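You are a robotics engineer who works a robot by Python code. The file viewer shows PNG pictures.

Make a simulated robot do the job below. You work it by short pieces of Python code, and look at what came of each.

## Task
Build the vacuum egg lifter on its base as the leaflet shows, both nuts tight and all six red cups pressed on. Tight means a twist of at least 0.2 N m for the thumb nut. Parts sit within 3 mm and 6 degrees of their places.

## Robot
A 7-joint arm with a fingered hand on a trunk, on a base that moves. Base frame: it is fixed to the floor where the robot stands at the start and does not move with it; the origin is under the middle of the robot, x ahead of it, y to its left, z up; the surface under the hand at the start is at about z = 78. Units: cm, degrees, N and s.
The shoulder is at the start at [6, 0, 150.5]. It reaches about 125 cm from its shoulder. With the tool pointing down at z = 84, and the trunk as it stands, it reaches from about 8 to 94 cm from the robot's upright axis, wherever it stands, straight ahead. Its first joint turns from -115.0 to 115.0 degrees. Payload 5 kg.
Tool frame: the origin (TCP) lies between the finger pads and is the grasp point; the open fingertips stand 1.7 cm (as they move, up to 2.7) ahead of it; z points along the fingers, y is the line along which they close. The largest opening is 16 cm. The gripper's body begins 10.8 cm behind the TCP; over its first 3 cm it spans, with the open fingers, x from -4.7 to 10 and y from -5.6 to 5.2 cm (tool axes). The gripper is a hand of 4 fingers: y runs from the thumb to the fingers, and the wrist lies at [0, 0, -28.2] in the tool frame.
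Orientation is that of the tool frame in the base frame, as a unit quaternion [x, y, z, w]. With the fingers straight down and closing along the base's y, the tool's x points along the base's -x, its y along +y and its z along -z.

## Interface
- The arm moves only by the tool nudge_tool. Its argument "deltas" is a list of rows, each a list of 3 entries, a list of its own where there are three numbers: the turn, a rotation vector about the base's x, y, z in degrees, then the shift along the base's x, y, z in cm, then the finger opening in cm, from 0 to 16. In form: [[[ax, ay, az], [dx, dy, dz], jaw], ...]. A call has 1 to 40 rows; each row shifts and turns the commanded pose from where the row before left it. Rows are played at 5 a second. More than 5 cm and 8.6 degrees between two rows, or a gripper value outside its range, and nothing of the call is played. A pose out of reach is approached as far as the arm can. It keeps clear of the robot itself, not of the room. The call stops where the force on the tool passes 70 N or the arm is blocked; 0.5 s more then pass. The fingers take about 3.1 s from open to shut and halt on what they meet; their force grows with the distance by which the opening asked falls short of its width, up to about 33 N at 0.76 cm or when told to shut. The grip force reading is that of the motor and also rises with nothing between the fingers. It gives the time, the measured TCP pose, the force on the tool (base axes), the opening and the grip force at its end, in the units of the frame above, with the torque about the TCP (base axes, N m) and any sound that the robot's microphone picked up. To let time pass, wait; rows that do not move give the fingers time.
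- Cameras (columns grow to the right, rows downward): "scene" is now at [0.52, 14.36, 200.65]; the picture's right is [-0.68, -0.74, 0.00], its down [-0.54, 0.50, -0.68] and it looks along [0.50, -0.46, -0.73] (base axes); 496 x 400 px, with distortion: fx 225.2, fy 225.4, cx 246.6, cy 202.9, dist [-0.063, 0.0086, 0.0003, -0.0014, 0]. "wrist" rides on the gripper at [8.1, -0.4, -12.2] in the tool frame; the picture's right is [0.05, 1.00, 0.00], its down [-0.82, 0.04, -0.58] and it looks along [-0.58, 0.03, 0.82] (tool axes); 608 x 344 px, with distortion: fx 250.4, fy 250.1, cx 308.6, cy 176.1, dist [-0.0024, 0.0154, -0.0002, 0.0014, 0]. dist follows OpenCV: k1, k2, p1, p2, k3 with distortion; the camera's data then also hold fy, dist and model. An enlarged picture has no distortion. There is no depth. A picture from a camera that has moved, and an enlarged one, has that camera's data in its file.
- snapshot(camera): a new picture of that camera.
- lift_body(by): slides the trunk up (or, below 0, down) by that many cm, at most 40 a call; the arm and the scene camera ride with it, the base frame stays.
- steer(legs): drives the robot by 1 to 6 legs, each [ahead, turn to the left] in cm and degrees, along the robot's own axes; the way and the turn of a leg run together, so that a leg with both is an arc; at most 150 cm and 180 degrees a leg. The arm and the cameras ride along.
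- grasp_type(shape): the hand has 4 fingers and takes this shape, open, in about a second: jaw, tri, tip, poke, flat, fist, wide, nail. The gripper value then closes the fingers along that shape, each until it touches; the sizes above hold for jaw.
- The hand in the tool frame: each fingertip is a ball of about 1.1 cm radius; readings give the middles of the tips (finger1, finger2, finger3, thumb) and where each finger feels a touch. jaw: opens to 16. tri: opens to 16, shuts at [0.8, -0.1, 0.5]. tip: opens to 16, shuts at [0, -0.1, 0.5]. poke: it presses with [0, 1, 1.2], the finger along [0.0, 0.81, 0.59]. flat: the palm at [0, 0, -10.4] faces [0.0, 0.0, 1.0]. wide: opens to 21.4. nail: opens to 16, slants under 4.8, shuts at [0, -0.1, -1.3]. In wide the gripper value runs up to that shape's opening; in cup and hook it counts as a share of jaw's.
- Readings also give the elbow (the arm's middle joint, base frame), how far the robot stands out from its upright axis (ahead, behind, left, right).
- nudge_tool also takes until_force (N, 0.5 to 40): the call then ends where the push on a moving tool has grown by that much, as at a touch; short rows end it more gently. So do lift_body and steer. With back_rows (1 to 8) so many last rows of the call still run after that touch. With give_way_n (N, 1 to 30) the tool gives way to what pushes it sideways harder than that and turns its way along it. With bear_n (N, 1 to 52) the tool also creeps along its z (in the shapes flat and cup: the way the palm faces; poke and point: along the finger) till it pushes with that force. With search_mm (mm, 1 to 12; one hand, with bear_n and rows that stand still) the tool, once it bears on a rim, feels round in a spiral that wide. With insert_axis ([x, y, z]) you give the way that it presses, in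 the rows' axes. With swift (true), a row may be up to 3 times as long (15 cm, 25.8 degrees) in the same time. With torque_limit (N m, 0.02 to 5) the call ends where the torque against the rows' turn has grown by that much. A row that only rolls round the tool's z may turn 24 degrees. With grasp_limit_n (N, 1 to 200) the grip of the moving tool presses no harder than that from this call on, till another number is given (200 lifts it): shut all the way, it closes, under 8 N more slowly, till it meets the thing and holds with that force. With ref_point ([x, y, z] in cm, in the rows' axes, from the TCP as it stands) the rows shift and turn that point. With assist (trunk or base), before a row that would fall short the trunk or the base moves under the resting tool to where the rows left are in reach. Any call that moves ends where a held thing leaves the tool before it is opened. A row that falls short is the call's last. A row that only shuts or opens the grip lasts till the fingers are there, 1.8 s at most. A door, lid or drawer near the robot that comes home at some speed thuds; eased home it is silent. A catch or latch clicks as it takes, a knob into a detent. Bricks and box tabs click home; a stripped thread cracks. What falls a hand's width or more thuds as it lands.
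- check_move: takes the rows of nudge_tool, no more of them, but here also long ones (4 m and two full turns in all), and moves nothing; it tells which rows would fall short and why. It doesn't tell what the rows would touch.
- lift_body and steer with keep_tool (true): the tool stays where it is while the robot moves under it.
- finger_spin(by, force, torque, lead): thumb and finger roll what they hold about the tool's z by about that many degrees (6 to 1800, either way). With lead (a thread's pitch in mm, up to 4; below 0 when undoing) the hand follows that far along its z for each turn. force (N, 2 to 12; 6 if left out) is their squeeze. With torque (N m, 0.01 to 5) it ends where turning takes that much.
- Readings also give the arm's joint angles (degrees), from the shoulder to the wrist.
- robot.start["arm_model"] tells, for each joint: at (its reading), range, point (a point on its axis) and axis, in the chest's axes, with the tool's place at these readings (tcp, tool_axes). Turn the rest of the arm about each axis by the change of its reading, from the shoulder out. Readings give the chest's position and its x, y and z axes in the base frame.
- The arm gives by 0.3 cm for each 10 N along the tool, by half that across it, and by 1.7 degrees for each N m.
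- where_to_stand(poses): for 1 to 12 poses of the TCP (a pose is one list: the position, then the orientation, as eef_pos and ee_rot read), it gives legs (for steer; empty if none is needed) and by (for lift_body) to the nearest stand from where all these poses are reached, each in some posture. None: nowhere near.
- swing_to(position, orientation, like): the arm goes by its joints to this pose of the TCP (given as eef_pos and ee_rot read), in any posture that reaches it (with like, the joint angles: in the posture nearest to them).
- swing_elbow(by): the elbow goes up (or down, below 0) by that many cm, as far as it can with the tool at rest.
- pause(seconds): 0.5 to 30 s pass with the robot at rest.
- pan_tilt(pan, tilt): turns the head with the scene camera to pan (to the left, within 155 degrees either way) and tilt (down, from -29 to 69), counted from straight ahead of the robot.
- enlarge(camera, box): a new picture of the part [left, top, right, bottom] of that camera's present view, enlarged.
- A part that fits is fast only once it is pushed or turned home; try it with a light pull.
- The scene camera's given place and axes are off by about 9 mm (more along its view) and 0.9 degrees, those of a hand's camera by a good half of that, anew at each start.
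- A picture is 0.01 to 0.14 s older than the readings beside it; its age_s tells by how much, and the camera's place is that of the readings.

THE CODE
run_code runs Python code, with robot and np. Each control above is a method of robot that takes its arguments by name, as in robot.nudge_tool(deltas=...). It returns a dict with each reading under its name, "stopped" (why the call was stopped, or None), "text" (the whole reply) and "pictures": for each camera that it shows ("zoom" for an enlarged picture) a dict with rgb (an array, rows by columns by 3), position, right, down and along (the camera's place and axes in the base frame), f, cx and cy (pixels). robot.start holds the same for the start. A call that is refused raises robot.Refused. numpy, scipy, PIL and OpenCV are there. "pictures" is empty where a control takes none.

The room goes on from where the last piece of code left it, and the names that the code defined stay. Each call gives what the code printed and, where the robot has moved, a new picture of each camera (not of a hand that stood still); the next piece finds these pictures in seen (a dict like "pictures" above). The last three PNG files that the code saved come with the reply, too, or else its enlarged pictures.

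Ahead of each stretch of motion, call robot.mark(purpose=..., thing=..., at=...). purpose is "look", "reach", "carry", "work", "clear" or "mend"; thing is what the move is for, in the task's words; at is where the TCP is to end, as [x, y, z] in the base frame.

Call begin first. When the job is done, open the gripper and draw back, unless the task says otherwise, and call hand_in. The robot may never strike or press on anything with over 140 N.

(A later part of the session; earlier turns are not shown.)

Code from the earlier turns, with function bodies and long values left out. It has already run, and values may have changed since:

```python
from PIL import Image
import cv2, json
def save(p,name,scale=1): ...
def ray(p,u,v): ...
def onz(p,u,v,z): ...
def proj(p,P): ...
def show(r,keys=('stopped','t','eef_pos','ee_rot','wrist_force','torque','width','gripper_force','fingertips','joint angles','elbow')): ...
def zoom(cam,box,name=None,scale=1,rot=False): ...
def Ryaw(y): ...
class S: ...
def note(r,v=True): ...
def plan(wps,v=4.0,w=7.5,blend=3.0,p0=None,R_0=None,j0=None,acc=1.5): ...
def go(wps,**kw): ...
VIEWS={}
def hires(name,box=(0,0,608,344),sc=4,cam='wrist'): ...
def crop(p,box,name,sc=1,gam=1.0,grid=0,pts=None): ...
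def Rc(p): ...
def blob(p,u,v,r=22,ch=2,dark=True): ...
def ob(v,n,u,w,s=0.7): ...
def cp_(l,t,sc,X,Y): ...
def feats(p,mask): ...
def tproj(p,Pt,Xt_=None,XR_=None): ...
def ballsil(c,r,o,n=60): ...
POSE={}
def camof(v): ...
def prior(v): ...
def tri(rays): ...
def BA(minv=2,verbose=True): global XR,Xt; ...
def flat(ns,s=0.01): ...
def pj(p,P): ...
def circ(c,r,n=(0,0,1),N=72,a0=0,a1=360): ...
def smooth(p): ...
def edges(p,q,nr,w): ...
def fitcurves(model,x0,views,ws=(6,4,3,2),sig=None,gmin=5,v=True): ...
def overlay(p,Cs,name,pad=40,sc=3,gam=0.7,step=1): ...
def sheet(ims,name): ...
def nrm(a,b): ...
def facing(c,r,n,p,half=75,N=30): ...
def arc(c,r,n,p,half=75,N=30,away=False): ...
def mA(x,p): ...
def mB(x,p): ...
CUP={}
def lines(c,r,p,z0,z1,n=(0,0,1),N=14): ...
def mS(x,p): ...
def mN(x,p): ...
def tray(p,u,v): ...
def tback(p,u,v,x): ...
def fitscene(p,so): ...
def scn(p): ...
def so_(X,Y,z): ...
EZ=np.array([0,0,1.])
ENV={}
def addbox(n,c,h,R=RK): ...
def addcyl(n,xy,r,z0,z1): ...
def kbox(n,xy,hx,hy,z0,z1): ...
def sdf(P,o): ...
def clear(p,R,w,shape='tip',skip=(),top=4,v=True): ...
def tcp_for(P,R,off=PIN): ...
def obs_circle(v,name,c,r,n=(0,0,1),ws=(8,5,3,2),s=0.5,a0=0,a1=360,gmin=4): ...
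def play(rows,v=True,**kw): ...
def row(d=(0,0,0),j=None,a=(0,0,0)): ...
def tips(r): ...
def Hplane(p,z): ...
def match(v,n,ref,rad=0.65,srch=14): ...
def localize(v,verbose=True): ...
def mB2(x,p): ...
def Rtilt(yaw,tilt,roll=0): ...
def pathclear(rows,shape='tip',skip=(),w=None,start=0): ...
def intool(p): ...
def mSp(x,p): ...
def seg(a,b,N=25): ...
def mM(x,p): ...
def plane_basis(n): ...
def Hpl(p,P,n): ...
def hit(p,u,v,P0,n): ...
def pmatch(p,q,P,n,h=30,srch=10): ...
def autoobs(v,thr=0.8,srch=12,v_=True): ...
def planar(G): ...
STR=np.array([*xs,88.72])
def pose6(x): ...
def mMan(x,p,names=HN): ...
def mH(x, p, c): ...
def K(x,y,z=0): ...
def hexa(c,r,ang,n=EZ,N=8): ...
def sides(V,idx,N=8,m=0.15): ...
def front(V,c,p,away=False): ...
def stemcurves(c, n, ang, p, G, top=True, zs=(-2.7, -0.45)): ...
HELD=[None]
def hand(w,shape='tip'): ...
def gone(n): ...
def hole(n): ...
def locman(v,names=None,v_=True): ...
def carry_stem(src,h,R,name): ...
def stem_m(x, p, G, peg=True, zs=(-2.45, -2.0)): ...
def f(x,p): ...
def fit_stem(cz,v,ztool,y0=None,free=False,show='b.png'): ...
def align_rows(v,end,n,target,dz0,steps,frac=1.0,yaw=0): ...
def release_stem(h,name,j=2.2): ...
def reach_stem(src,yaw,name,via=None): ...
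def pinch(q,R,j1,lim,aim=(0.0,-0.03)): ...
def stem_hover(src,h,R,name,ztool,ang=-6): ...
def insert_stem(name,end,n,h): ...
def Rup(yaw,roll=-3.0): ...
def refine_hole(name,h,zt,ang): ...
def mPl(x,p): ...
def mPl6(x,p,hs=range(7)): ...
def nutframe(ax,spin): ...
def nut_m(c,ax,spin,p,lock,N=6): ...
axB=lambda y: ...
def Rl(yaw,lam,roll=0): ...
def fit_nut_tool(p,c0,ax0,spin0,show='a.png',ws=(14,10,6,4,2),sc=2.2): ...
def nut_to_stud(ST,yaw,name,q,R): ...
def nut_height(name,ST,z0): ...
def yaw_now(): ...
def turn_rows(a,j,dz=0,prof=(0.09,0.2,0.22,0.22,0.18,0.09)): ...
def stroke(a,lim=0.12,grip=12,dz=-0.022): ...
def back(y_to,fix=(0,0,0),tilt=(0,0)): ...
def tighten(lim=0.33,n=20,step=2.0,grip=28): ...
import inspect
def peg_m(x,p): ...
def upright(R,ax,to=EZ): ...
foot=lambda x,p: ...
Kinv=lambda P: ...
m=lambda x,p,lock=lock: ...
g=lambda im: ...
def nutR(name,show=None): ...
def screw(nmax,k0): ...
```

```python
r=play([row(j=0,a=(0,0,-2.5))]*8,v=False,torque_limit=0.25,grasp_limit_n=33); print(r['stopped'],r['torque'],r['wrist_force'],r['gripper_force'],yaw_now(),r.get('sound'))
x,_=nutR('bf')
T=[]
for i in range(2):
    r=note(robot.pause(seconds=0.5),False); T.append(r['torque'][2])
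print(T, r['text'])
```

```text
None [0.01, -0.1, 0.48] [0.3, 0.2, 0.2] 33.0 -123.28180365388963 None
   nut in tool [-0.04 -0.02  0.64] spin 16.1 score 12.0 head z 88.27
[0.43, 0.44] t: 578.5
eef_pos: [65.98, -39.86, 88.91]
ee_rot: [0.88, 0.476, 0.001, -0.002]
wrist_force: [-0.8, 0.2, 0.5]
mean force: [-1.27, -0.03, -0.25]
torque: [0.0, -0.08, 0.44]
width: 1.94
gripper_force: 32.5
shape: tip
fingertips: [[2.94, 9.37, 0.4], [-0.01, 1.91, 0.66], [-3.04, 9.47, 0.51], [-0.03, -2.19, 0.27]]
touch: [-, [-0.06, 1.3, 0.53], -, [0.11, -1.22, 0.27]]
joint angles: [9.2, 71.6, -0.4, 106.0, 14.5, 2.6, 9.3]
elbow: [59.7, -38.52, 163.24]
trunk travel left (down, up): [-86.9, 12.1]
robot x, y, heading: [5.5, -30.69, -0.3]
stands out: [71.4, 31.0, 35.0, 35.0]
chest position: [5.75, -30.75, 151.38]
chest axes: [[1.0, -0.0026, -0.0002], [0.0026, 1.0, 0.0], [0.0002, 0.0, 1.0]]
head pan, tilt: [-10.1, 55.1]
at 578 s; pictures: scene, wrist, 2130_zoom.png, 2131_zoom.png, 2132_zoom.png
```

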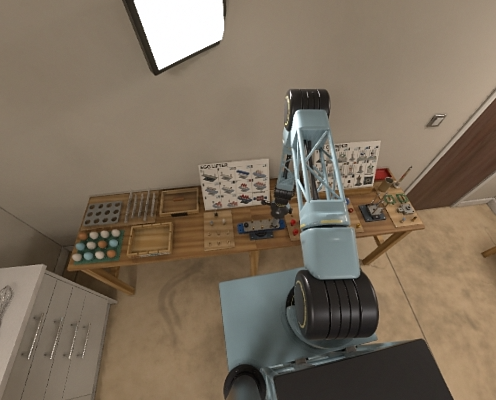

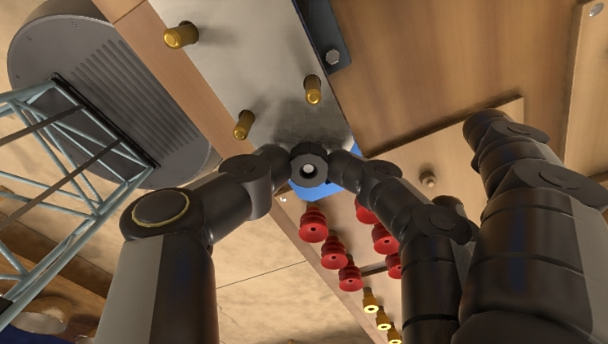

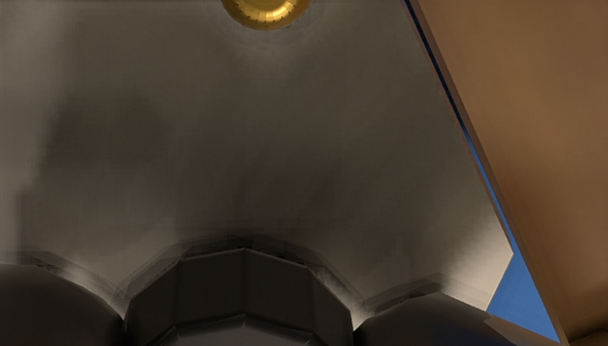

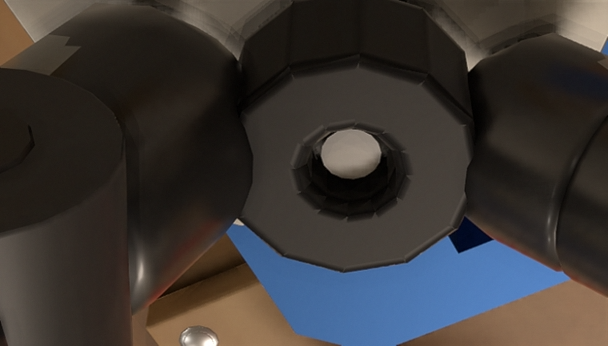

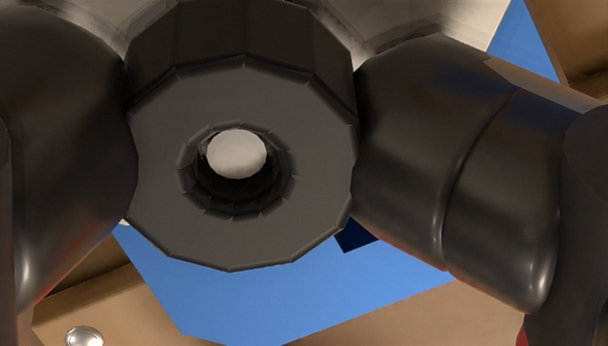

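```python
print(CUP); print({k:ENV[k] for k in ENV if k.startswith('cup')})
p=VIEWS['a4']; 
im=p['rgb'][380:1200,0:900]
Image.fromarray((255*(im/255.)**0.7).astype(np.uint8)).resize((1440,1312),Image.BICUBIC).save('a.png')
p=VIEWS['a1']; im=p['rgb'][0:900,0:900]
Image.fromarray((255*(im/255.)**0.7).astype(np.uint8)).resize((1350,1350),Image.BICUBIC).save('b.png')
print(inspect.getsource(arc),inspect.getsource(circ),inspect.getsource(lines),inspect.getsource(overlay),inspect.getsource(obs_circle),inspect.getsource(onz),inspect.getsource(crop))
```

```text
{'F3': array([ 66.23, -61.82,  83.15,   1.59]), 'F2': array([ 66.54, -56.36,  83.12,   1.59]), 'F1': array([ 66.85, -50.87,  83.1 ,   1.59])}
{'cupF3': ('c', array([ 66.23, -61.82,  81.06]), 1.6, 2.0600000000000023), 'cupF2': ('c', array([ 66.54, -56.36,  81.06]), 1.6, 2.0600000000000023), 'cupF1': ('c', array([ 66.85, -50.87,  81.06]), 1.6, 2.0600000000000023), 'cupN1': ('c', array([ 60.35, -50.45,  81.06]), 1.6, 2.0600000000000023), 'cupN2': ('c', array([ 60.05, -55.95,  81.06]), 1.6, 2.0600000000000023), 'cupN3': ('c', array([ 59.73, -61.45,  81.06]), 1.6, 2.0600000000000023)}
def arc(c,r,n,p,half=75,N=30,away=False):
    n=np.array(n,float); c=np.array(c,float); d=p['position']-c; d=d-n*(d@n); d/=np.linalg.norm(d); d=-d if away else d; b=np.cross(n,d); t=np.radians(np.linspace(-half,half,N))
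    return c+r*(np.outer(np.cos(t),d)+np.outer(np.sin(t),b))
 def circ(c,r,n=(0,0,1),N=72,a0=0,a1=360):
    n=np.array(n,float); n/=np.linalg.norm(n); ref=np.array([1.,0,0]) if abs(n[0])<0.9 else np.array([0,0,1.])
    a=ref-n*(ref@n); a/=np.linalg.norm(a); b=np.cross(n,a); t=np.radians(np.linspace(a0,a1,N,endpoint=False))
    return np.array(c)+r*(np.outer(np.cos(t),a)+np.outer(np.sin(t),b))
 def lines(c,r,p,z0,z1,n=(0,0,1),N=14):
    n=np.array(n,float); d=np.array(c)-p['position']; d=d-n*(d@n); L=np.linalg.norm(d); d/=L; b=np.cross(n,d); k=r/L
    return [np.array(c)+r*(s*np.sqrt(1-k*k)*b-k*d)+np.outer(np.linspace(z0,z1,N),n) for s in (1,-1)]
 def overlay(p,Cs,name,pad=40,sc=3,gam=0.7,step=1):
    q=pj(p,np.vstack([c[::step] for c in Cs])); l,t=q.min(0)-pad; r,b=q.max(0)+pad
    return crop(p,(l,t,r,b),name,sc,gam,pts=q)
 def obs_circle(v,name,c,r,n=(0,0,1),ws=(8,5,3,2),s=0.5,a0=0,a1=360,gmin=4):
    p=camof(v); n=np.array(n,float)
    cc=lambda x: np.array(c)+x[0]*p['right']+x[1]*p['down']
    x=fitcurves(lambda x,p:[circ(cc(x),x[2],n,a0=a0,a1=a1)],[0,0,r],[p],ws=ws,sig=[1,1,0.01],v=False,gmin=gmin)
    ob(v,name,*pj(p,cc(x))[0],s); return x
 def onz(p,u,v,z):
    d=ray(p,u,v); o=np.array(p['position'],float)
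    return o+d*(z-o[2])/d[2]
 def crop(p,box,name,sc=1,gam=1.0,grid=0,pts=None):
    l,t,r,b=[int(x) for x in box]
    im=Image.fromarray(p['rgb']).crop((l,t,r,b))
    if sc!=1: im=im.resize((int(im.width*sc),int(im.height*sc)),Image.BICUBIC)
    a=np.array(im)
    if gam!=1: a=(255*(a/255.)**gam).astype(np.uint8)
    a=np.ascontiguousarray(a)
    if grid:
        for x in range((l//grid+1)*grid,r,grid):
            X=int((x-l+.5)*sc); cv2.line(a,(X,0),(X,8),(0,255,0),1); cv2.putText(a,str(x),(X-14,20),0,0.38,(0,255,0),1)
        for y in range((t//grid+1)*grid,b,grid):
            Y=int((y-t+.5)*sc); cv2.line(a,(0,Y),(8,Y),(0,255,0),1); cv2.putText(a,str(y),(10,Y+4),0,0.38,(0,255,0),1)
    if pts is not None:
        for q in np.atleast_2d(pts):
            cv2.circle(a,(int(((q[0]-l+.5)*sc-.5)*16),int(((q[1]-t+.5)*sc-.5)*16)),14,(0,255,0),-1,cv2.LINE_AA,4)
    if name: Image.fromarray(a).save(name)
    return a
at 578 s; pictures: a.png, b.png
```

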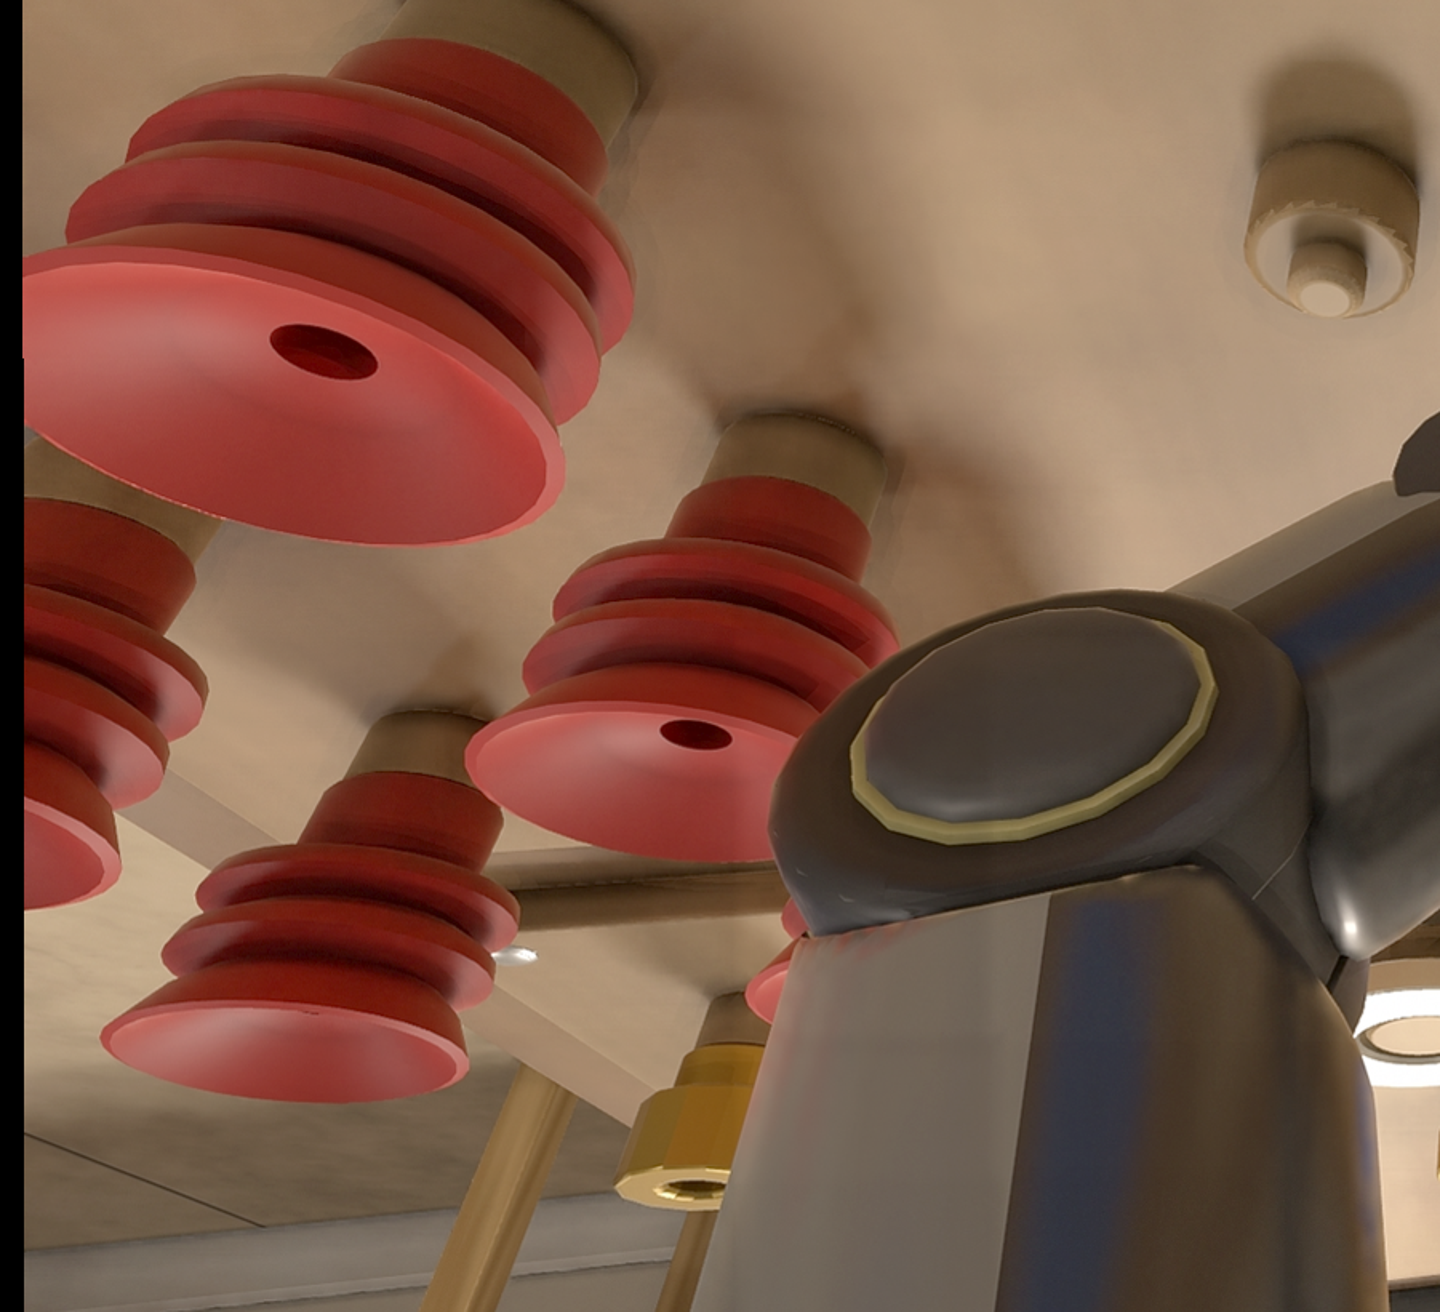

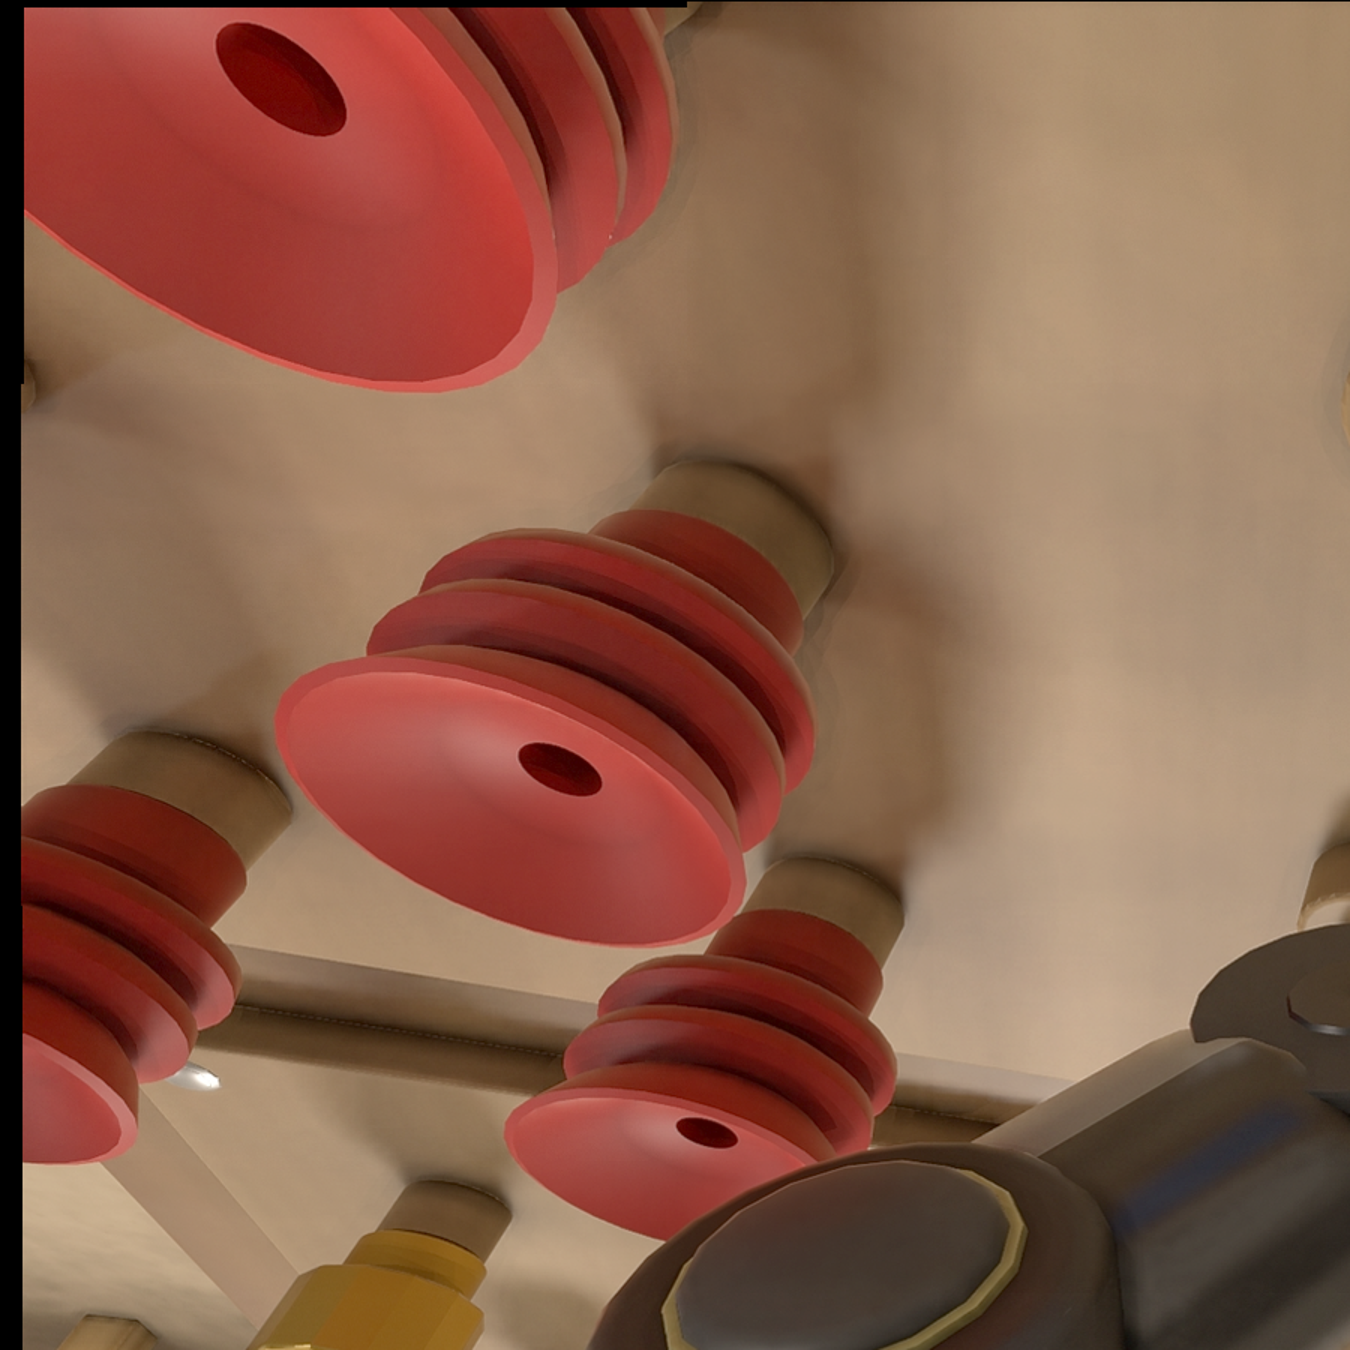

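```python
def cup_prof(x,p):
    c0=np.array([x[0],x[1],0.])
    return [circ(c0+[0,0,x[2]],x[3],EZ,48),circ(c0+[0,0,x[4]],x[5],EZ,20),arc(c0+[0,0,x[6]],x[7],EZ,p,95,30),arc(c0+[0,0,x[8]],x[9],EZ,p,95,30),arc(c0+[0,0,x[10]],x[11],EZ,p,70,20),arc(c0+[0,0,78.8],x[12],EZ,p,70,20)]
x0=[66.54,-56.36,83.12,1.6,82.35,0.3,81.95,1.42,81.3,1.42,79.8,0.85,0.8]
overlay(camof('a1'),cup_prof(x0,camof('a1')),'a.png',sc=2.5,pad=30,gam=0.7)
xc=fitcurves(cup_prof,x0,[camof('a1')],ws=(10,6,4,2),gmin=2.5,sig=[0.02,0.02,0.02]+[10]*10)
overlay(camof('a1'),cup_prof(xc,camof('a1')),'b.png',sc=2.5,pad=30,gam=0.7)
```

```text
fit [66.599, -56.425, 83.13, 1.587, 82.293, 0.396, 81.896, 1.452, 81.13, 1.436, 79.875, 0.86, 0.787] med 0.26
at 578 s; pictures: a.png, b.png
```

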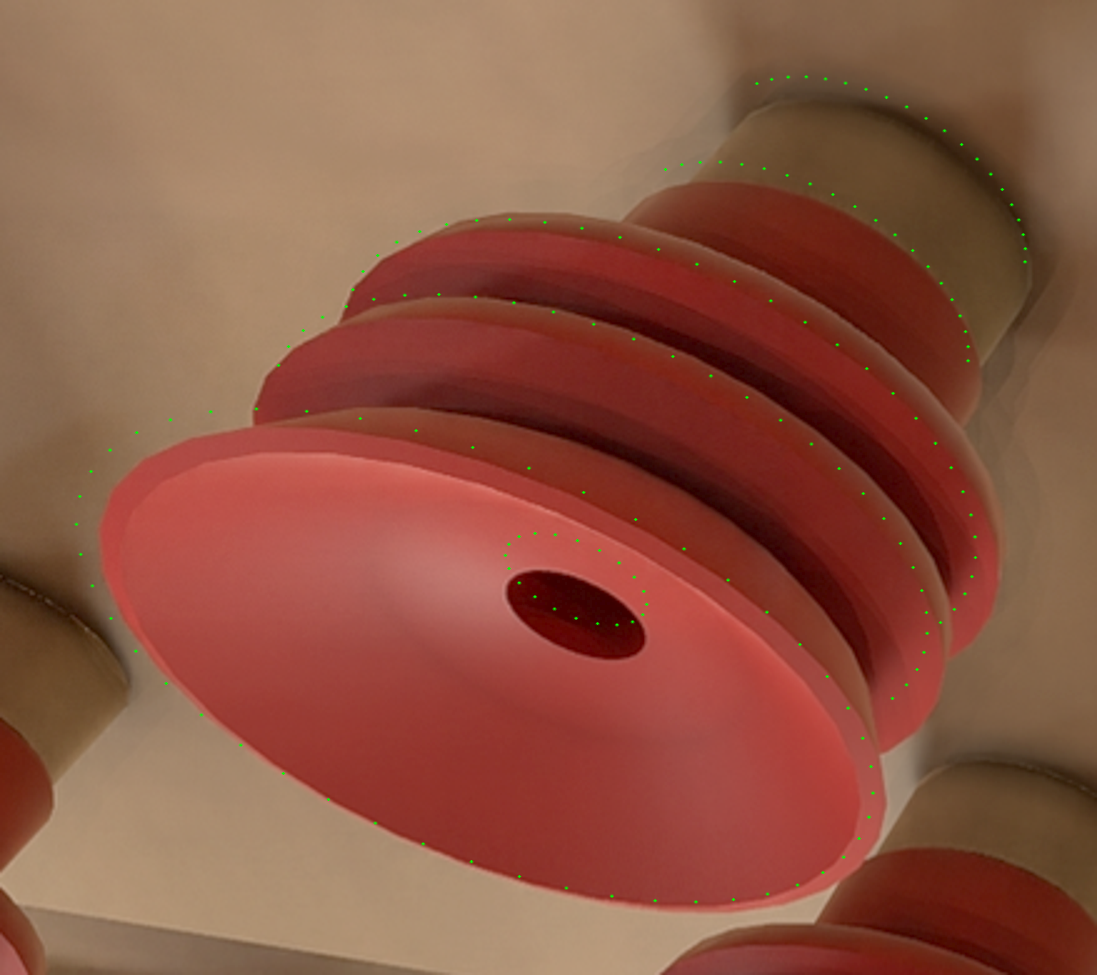

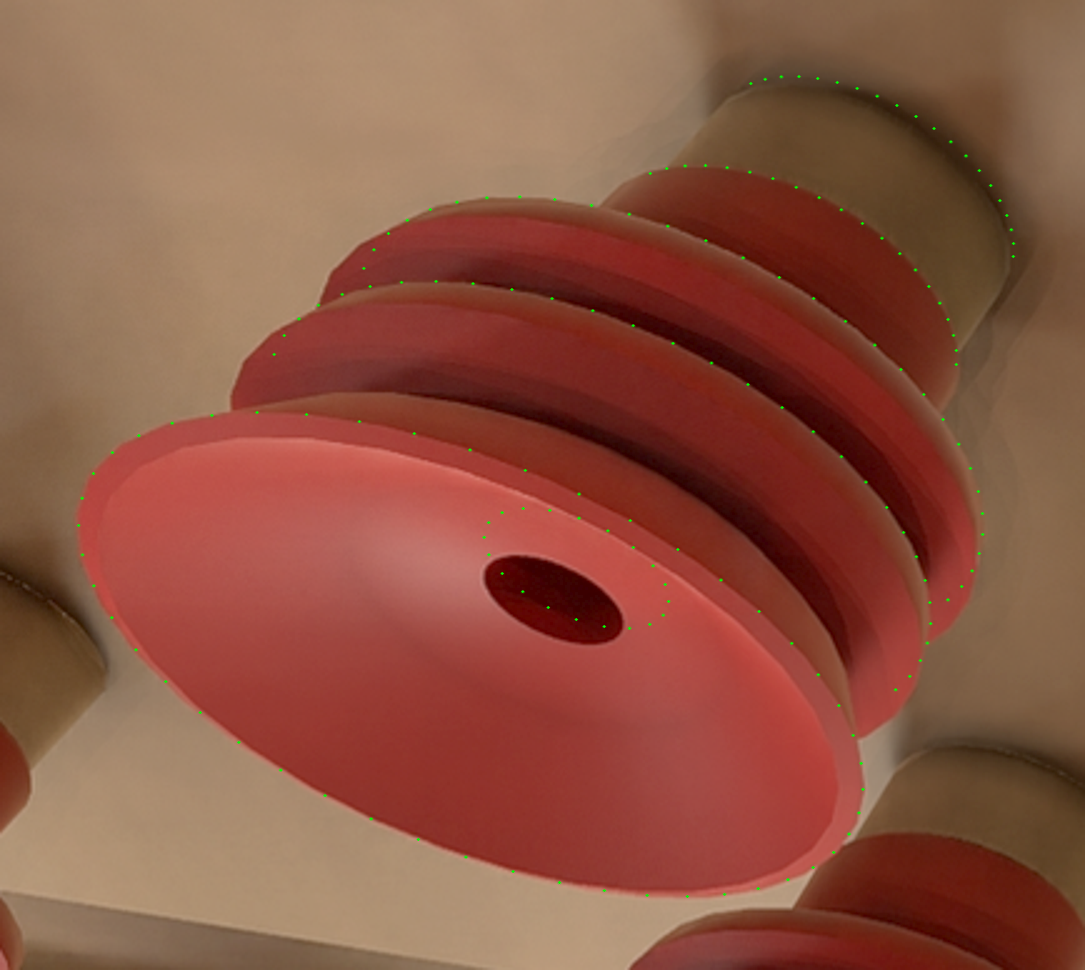

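```python
def stem_model(x,p,zlo=87.05):
    top=np.array([x[0],x[1],x[2]]); n=np.array([x[3],x[4],1.]); n/=np.linalg.norm(n)
    return [circ(top,0.215,n,20),arc(top-0.24*n,0.39,n,p,60,12,away=True)]+lines(top,0.395,p,zlo-x[2],-0.35,n)
STM={}
ims=[]
for n in ('mN1','mN2','mN3','mF1','mF2','mF3'):
    h=hole(n); vs=['a16','a17']+(['a10','a18'] if n[2]=='3' else ['a18'] if n[2]=='2' else ['n24'])
    if n[2]=='3': vs=vs[2:]+['a17']
    cs=[camof(v) for v in vs]
    x=fitcurves(stem_model,[h[0],h[1],88.97,0,0],cs,ws=(8,5,3,2),gmin=3,sig=[1,1,1,0.1,0.1]); STM[n]=x
    print(n,np.round(x[:2]-h[:2],2))
    for c in (cs[0],cs[-1]): ims.append(cv2.resize(overlay(c,stem_model(x,c),None,pad=25,sc=2,gam=0.7),(250,420)))
Image.fromarray(np.vstack([np.hstack(ims[:6]),np.hstack(ims[6:])])).save('a.png')
```

```text
fit [64.571, -25.988, 89.055, -0.007, -0.059] med 0.45
mN1 [-0.01 -0.02]
fit [64.313, -31.014, 89.112, -0.006, 0.003] med 0.41
mN2 [ 0.01 -0.05]
fit [64.006, -35.974, 89.131, 0.009, -0.061] med 0.65
mN3 [-0.02 -0.02]
fit [68.994, -26.194, 89.041, 0.011, 0.008] med 0.62
mF1 [0.02 0.02]
fit [68.69, -31.248, 89.12, 0.0, -0.005] med 0.45
mF2 [-0.01 -0.05]
fit [68.44, -36.178, 89.129, 0.014, -0.007] med 0.52
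mF3 [0.02 0.02]
at 578 s; pictures: a.png
```

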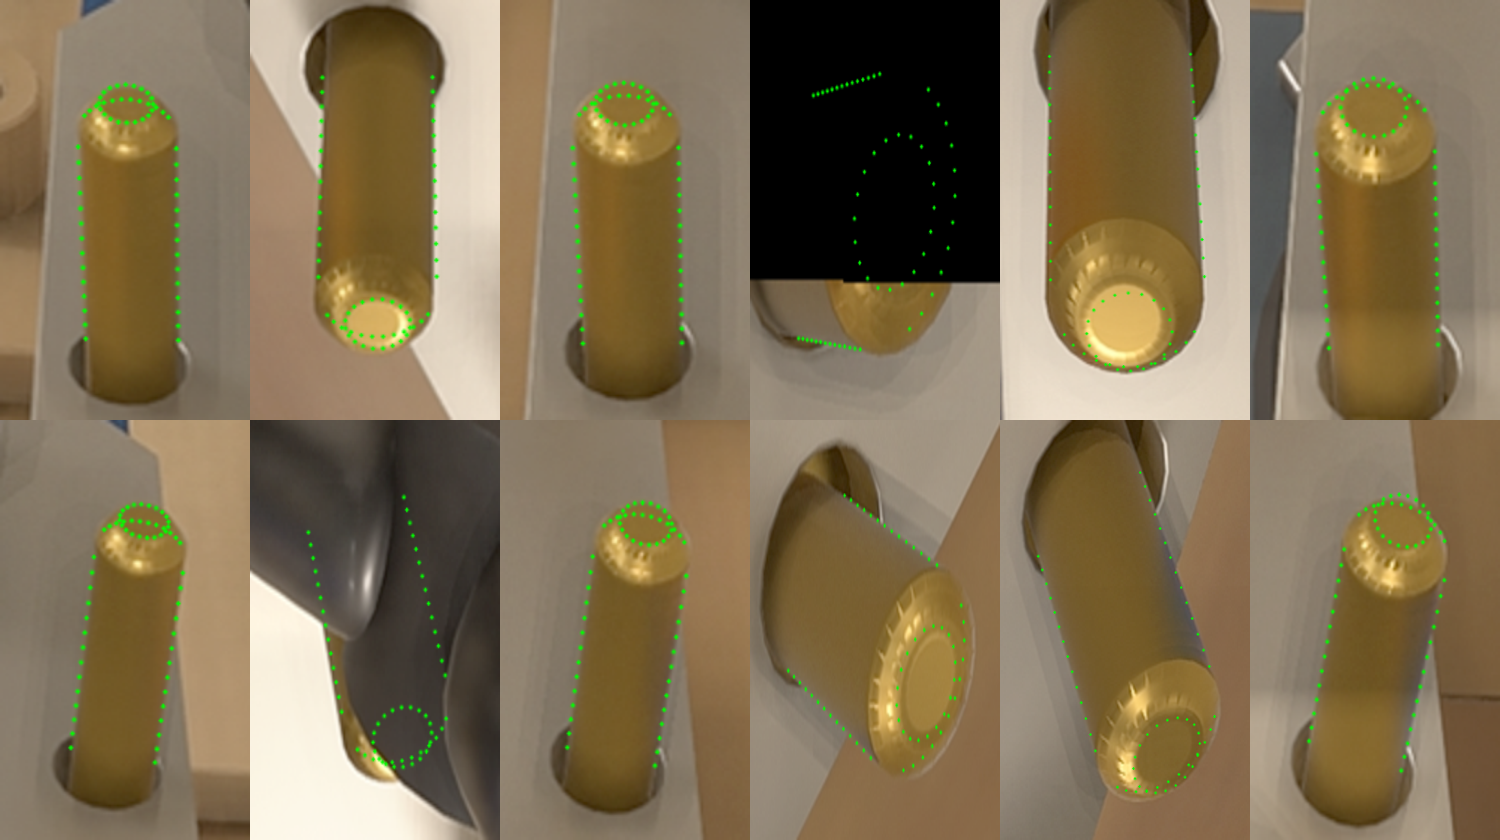

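```python
def cup_m(c,ax,p,half=50,neck=True):
    c=np.array(c,float); ax=np.array(ax,float)/np.linalg.norm(ax)
    out=[circ(c,1.587,ax,48),circ(c-0.66*ax,0.30,ax,16),arc(c-1.22*ax,1.45,ax,p,half,20),arc(c-1.99*ax,1.44,ax,p,half,20)]
    if neck: out.append(arc(c-3.25*ax,0.86,ax,p,half,14))
    return out
p=hires('c0'); autoobs('c0'); c=localize('c0')
HC={}; ims=[]
for n,vs in dict(F1=['a4','a10','a7','c0'],F2=['a1','a4','a10','c0'],F3=['a1','a10','c0'],N1=['a7','c0'],N2=['a10','c0'],N3=['a4','c0']).items():
    g=ENV['cup'+n][1]; cs=[camof(v) for v in vs]
    m=lambda x,p:cup_m(x,EZ,p,neck=False)[:2]
    x=fitcurves(m,[g[0],g[1],83.12],cs,ws=(12,8,4,2),gmin=2.5,sig=[1,1,0.01]); HC[n]=x
    for c in (cs[0],cs[-1]): ims.append(cv2.resize(overlay(c,cup_m(x,EZ,c),None,pad=25,sc=2,gam=0.7),(280,300)))
Image.fromarray(np.vstack([np.hstack(ims[:6]),np.hstack(ims[6:])])).save('a.png')
```

```text
c0 matched ['boltFR', 'riv0']
c0 pose [ 66.03 -39.89  88.99] d [ 0.    0.04  0.07 -0.    0.01 -0.08] n 2 rms 0.84 []
fit [66.894, -50.919, 83.101] med 0.53
fit [66.609, -56.413, 83.148] med 0.73
fit [66.327, -61.828, 83.268] med 0.63
fit [60.397, -50.566, 83.162] med 0.46
fit [60.158, -55.957, 83.274] med 0.43
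fit [59.756, -61.617, 83.083] med 0.83
at 578 s; pictures: a.png
```

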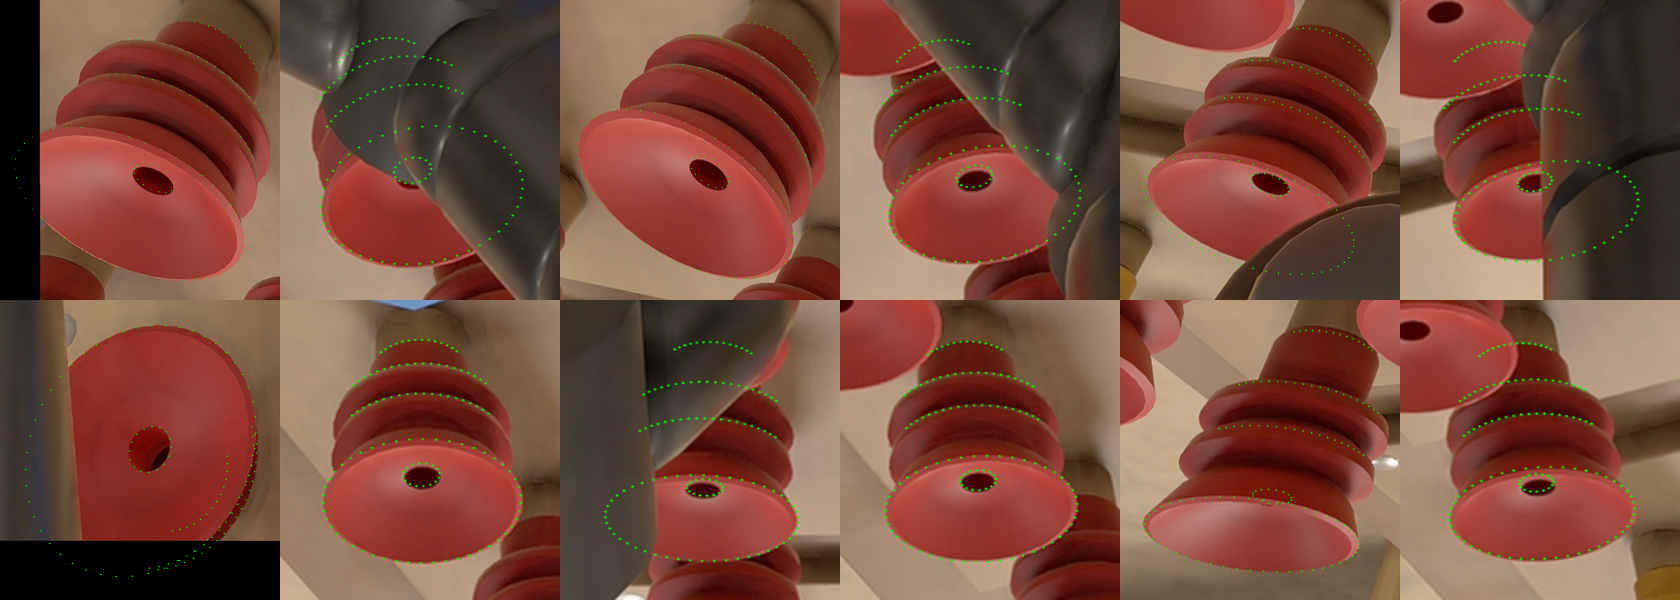

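```python
HC={n:np.array([*xy,83.12]) for n,xy in dict(F1=(66.89,-50.92),F2=(66.59,-56.41),F3=(66.29,-61.90),N1=(60.40,-50.56),N2=(60.10,-56.05),N3=(59.80,-61.54)).items()}
def envcup(n,xy,top): addcyl(n,xy,1.6,top-0.5,top); addcyl(n+'b',xy,1.46,top-2.2,top); addcyl(n+'n',xy,0.87,top-3.3,top)
for n,h in HC.items(): envcup('cup'+n,h,83.12); addcyl('cuph'+n,h,0.8,78.8,80.8)
addcyl('nutR',STR,1.3,87.7,89.1)
for n in STM: addcyl('S'+n,hole(n),0.4,85,89.1)
CT=np.array([0,-0.08,-0.22])   # rim centre in the tool
def cup_in_tool(name,show=None,c0=None,neck=True):
    pz=hires(name,(235,95,385,235),4); ct=intool(pz); a0=S.R.inv().apply(EZ)
    m=lambda x,p:cup_m(x[:3],a0+np.r_[x[3:5],0],p,neck=neck)
    x=fitcurves(m,[*(CT if c0 is None else c0),0,0],[ct],ws=(18,12,8,4,2),gmin=2.5,v=False)
    ax=a0+np.r_[x[3:5],0]; ax/=np.linalg.norm(ax)
    e=np.concatenate([(lambda q:edges(ct,q,(lambda tg:np.stack([tg[:,1],-tg[:,0]],1)/np.linalg.norm(tg,axis=1)[:,None])(np.gradient(q,axis=0)),1)[1])(pj(ct,C)) for C in m(x,ct)])
    print('  cup rim in tool',x[:3],'axis (world)',S.R.apply(ax),'score',round(np.minimum(e,15).mean(),1))
    if show: overlay(ct,m(x,ct),show,sc=2.5,pad=90,gam=0.7)
    return x[:3],ax
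def own(n): return ('cup'+n,'cup'+n+'b','cup'+n+'n','cuph'+n)
S.cp=POSE['c0'][0].copy()
R1=Rup(-125); g=HC['F1']-R1.apply(CT); p0=S.cp.copy()
rows=[row(j=3.25)]+plan([(p0+[0,0,3.6],None,3.3),(np.r_[g[:2]+[0,0.8],91.5],R1,4.0),(g+[0,0,3.0],None,4.0),(g,None,4.0)],v=3.5,acc=0.6,blend=2.2,j0=3.25)
c=pathclear(rows,'tip',skip=('nutR','stR'),start=1); clear(g,R1,2.7,'hold',skip=own('F1'))
cm=robot.check_move(deltas=rows); print(cm['text'][:30],len(rows))
if c>0.2 and 'every row' in cm['text']:
    robot.mark(purpose='clear',thing='second thumb nut',at=(p0+[0,0,3.6]).tolist()); r=play(rows[:1],v=False)
    robot.mark(purpose='reach',thing='red cup',at=g.tolist())
    r=play(rows[1:]); tips(r)
    q,ax=cup_in_tool('c1','b.png')
```

```text
path clearance [(0.28, 11, ('th', 'cupF1')), (0.42, 11, ('th', 'cupF1b')), (0.57, 11, ('f2', 'cupF1')), (0.64, 1, ('f2', 'gplate')), (0.67, 1, ('th', 'SmN3'))]
[(1.25, 'th', 'cupN1'), (1.38, 'th', 'cupN1b'), (1.73, 'f3h', 'pegS2p'), (1.89, 'th', 'mani')]
every row is in reach
fingerti 13
t 583.0 stop None p [ 66.94 -51.    82.98] cmd [ 66.96 -50.97  82.9 ] rot err [ 0.08  0.17 -0.59] F [0.3, 0.3, -0.6] T [0.03, -0.02, 0.01] w 3.96 g 0.1
    ["joints allow a turn about the tool's z of: [230.0, -260.0]"]
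tips [0.02, 2.99, 0.64] [0.05, -3.36, 0.35] touch None
  cup rim in tool [-0.06 -0.06 -0.19] axis (world) [0.02 0.03 1.  ] score 14.6
at 583 s; pictures: scene, wrist, b.png
```

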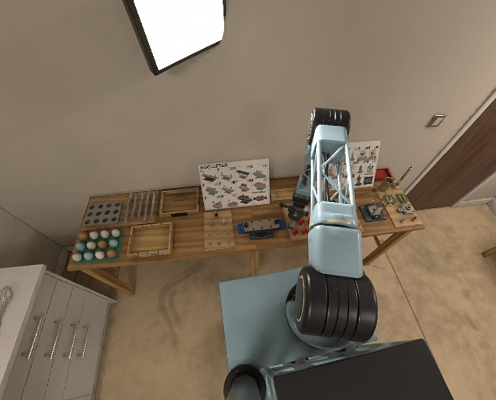

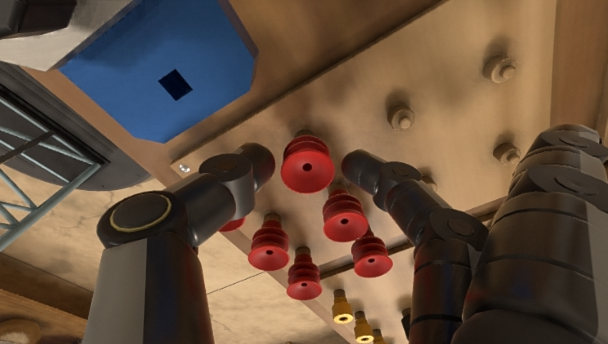

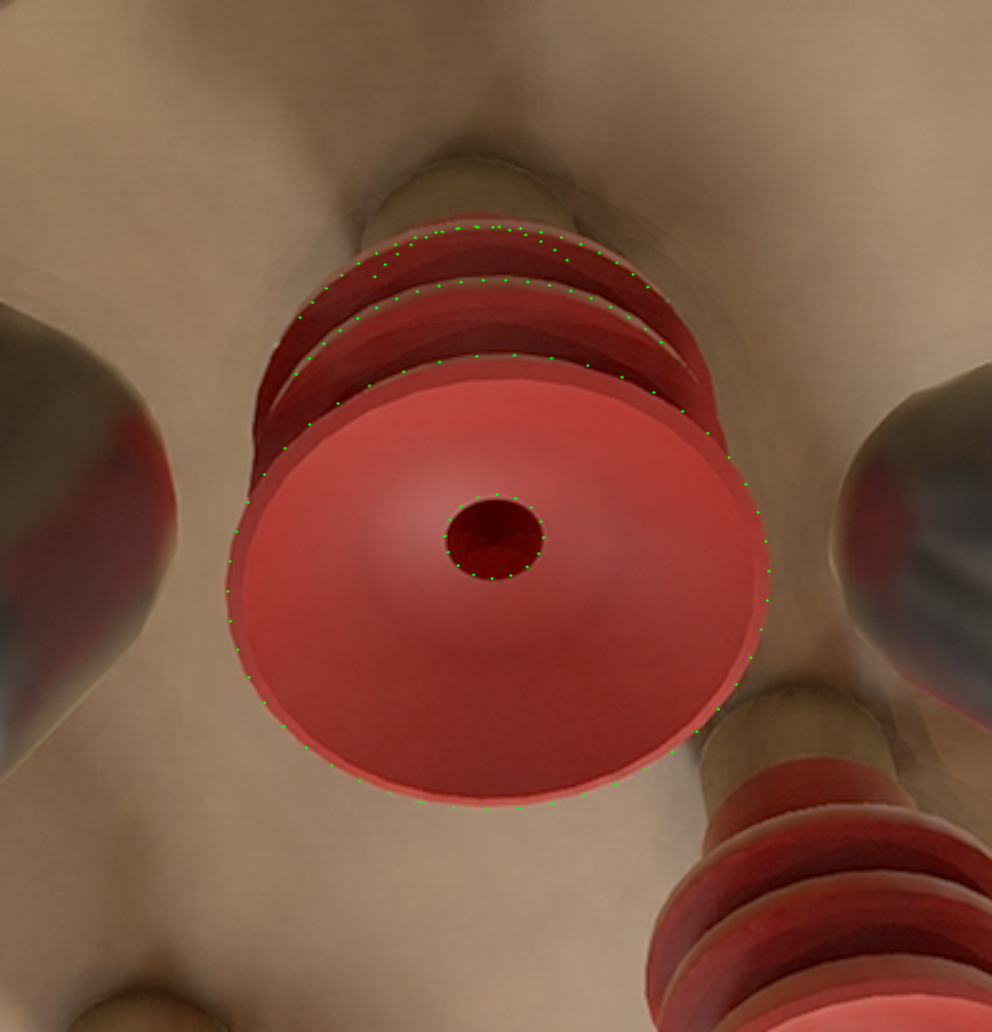

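```python
def stem_in_tool(name,n,show=None,zlo=87.05):
    """xy of the stem from this view, with the tool pose from the readings"""
    P0,R0_=prior(name); h=np.r_[hole(n)[:2],89.1]; POSE[name]=(P0,R0_); c=camof(name)
    m=lambda x,p:stem_model([x[0],x[1],89.1,0,0],p,zlo)+[arc(np.r_[x[:2],86.9],0.5,EZ,p,70,14)]
    x=fitcurves(m,h[:2],[c],ws=(12,8,4,2),gmin=3,v=False)
    POSE[name]=(P0-np.r_[x-h[:2],0],R0_); print('  stem offset',x-h[:2])
    return m,x
def cup_pick_carry(hn,sn,R,tag,grip=10,h=2.0):
    r=play([row(j=3.5),row(j=0)],grasp_limit_n=grip); tips(r); t=r.get('touch')
    if not(t and t[1] is not None and t[3] is not None and r['width']>2.0): print('NO GRIP'); return False
    for k in own(hn)[:3]: ENV.pop(k,None)
    HELD[0]=np.array([(*(CT+[0,0,1.0]),1.5),(*(CT+[0,0,2.5]),0.85)])
    tgt=np.r_[hole(sn)[:2],89.1+h+3.3]-R.apply(CT); p0=S.cp.copy()
    rows=plan([(p0+[0,0,3.5],None,0),(np.r_[p0[:2]+0.12*(tgt-p0)[:2],tgt[2]+1.2],None,0),(tgt+[0,0,0.6],R,0),(tgt,None,0)],v=3.5,acc=0.6,blend=2.5,j0=0)
    if pathclear(rows,'hold',w=2.8,skip=own(hn),start=0)<0.3: print('NOT MOVED'); return False
    robot.mark(purpose='carry',thing='red cup',at=(tgt-[0,0,h+1.0]).tolist())
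    r=play(rows); tips(r); return True
def cup_measure(sn,tag):
    q,ax=cup_in_tool(tag+'z',None,neck=False); pz=VIEWS[tag+'z']
    m,x=stem_in_tool(tag+'z',sn); P_,R_=POSE[tag+'z']; c=camof(tag+'z')
    rim=P_+R_.apply(q); a=R_.apply(ax); bot=rim-3.3*a
    overlay(c,m(hole(sn)[:2],c)+cup_m(rim,a,c,neck=False),'b.png',sc=2.5,pad=60,gam=0.7)
    print('  bottom - stem',bot-np.r_[hole(sn)[:2],89.1],'axis',a); S.cp=P_.copy(); return q,ax,bot,a
if cup_pick_carry('F1','mN2',R1,'c2'):
    q,ax,bot,a=cup_measure('mN2','c2')
```

```text
t 584.7 stop None p [ 66.95 -51.    82.97] cmd [ 66.96 -50.97  82.9 ] rot err [ 0.08  0.17 -0.59] F [0.2, 0.2, 0.8] T [-0.01, 0.0, -0.01] w 2.67 g 10.2
    ['mean force: [-0.15, 0.15, 0.06]', 'touch: [-, [-0.04, 1.36, 0.54], -, [0.07, -1.59, 0.37]]', "joints allow a turn about the tool's z of: [230.0, -260.0]"]
tips [0.0, 2.17, 0.68] [0.05, -2.6, 0.41] touch [None, [-0.04, 1.36, 0.54], None, [0.07, -1.59, 0.37]]
path clearance [(1.17, 0, ('held', 'rboard')), (1.31, 0, ('th', 'cupN1')), (1.44, 0, ('th', 'cupN1b')), (1.92, 0, ('f3h', 'pegS2p')), (1.95, 0, ('th', 'mani'))]
t 588.1 stop None p [ 64.14 -31.04  94.17] cmd [ 64.38 -31.01  94.18] rot err [ 0.08  0.17 -0.59] F [0.4, 0.8, -0.5] T [-0.02, -0.02, 0.01] w 2.66 g 9.7
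    ['touch: [-, [-0.04, 1.43, 0.5], -, [0.01, -1.65, 0.42]]', "joints allow a turn about the tool's z of: [250.0, -320.0]"]
tips [0.0, 2.17, 0.68] [0.05, -2.6, 0.41] touch [None, [-0.04, 1.43, 0.5], None, [0.01, -1.65, 0.42]]
  cup rim in tool [-0.11 -0.07 -0.12] axis (world) [0.01 0.01 1.  ] score 14.0
  stem offset [ 0.01 -0.08]
  bottom - stem [-0.14 -0.1   1.87] axis [0.01 0.01 1.  ]
at 588 s; pictures: scene, wrist, b.png
```

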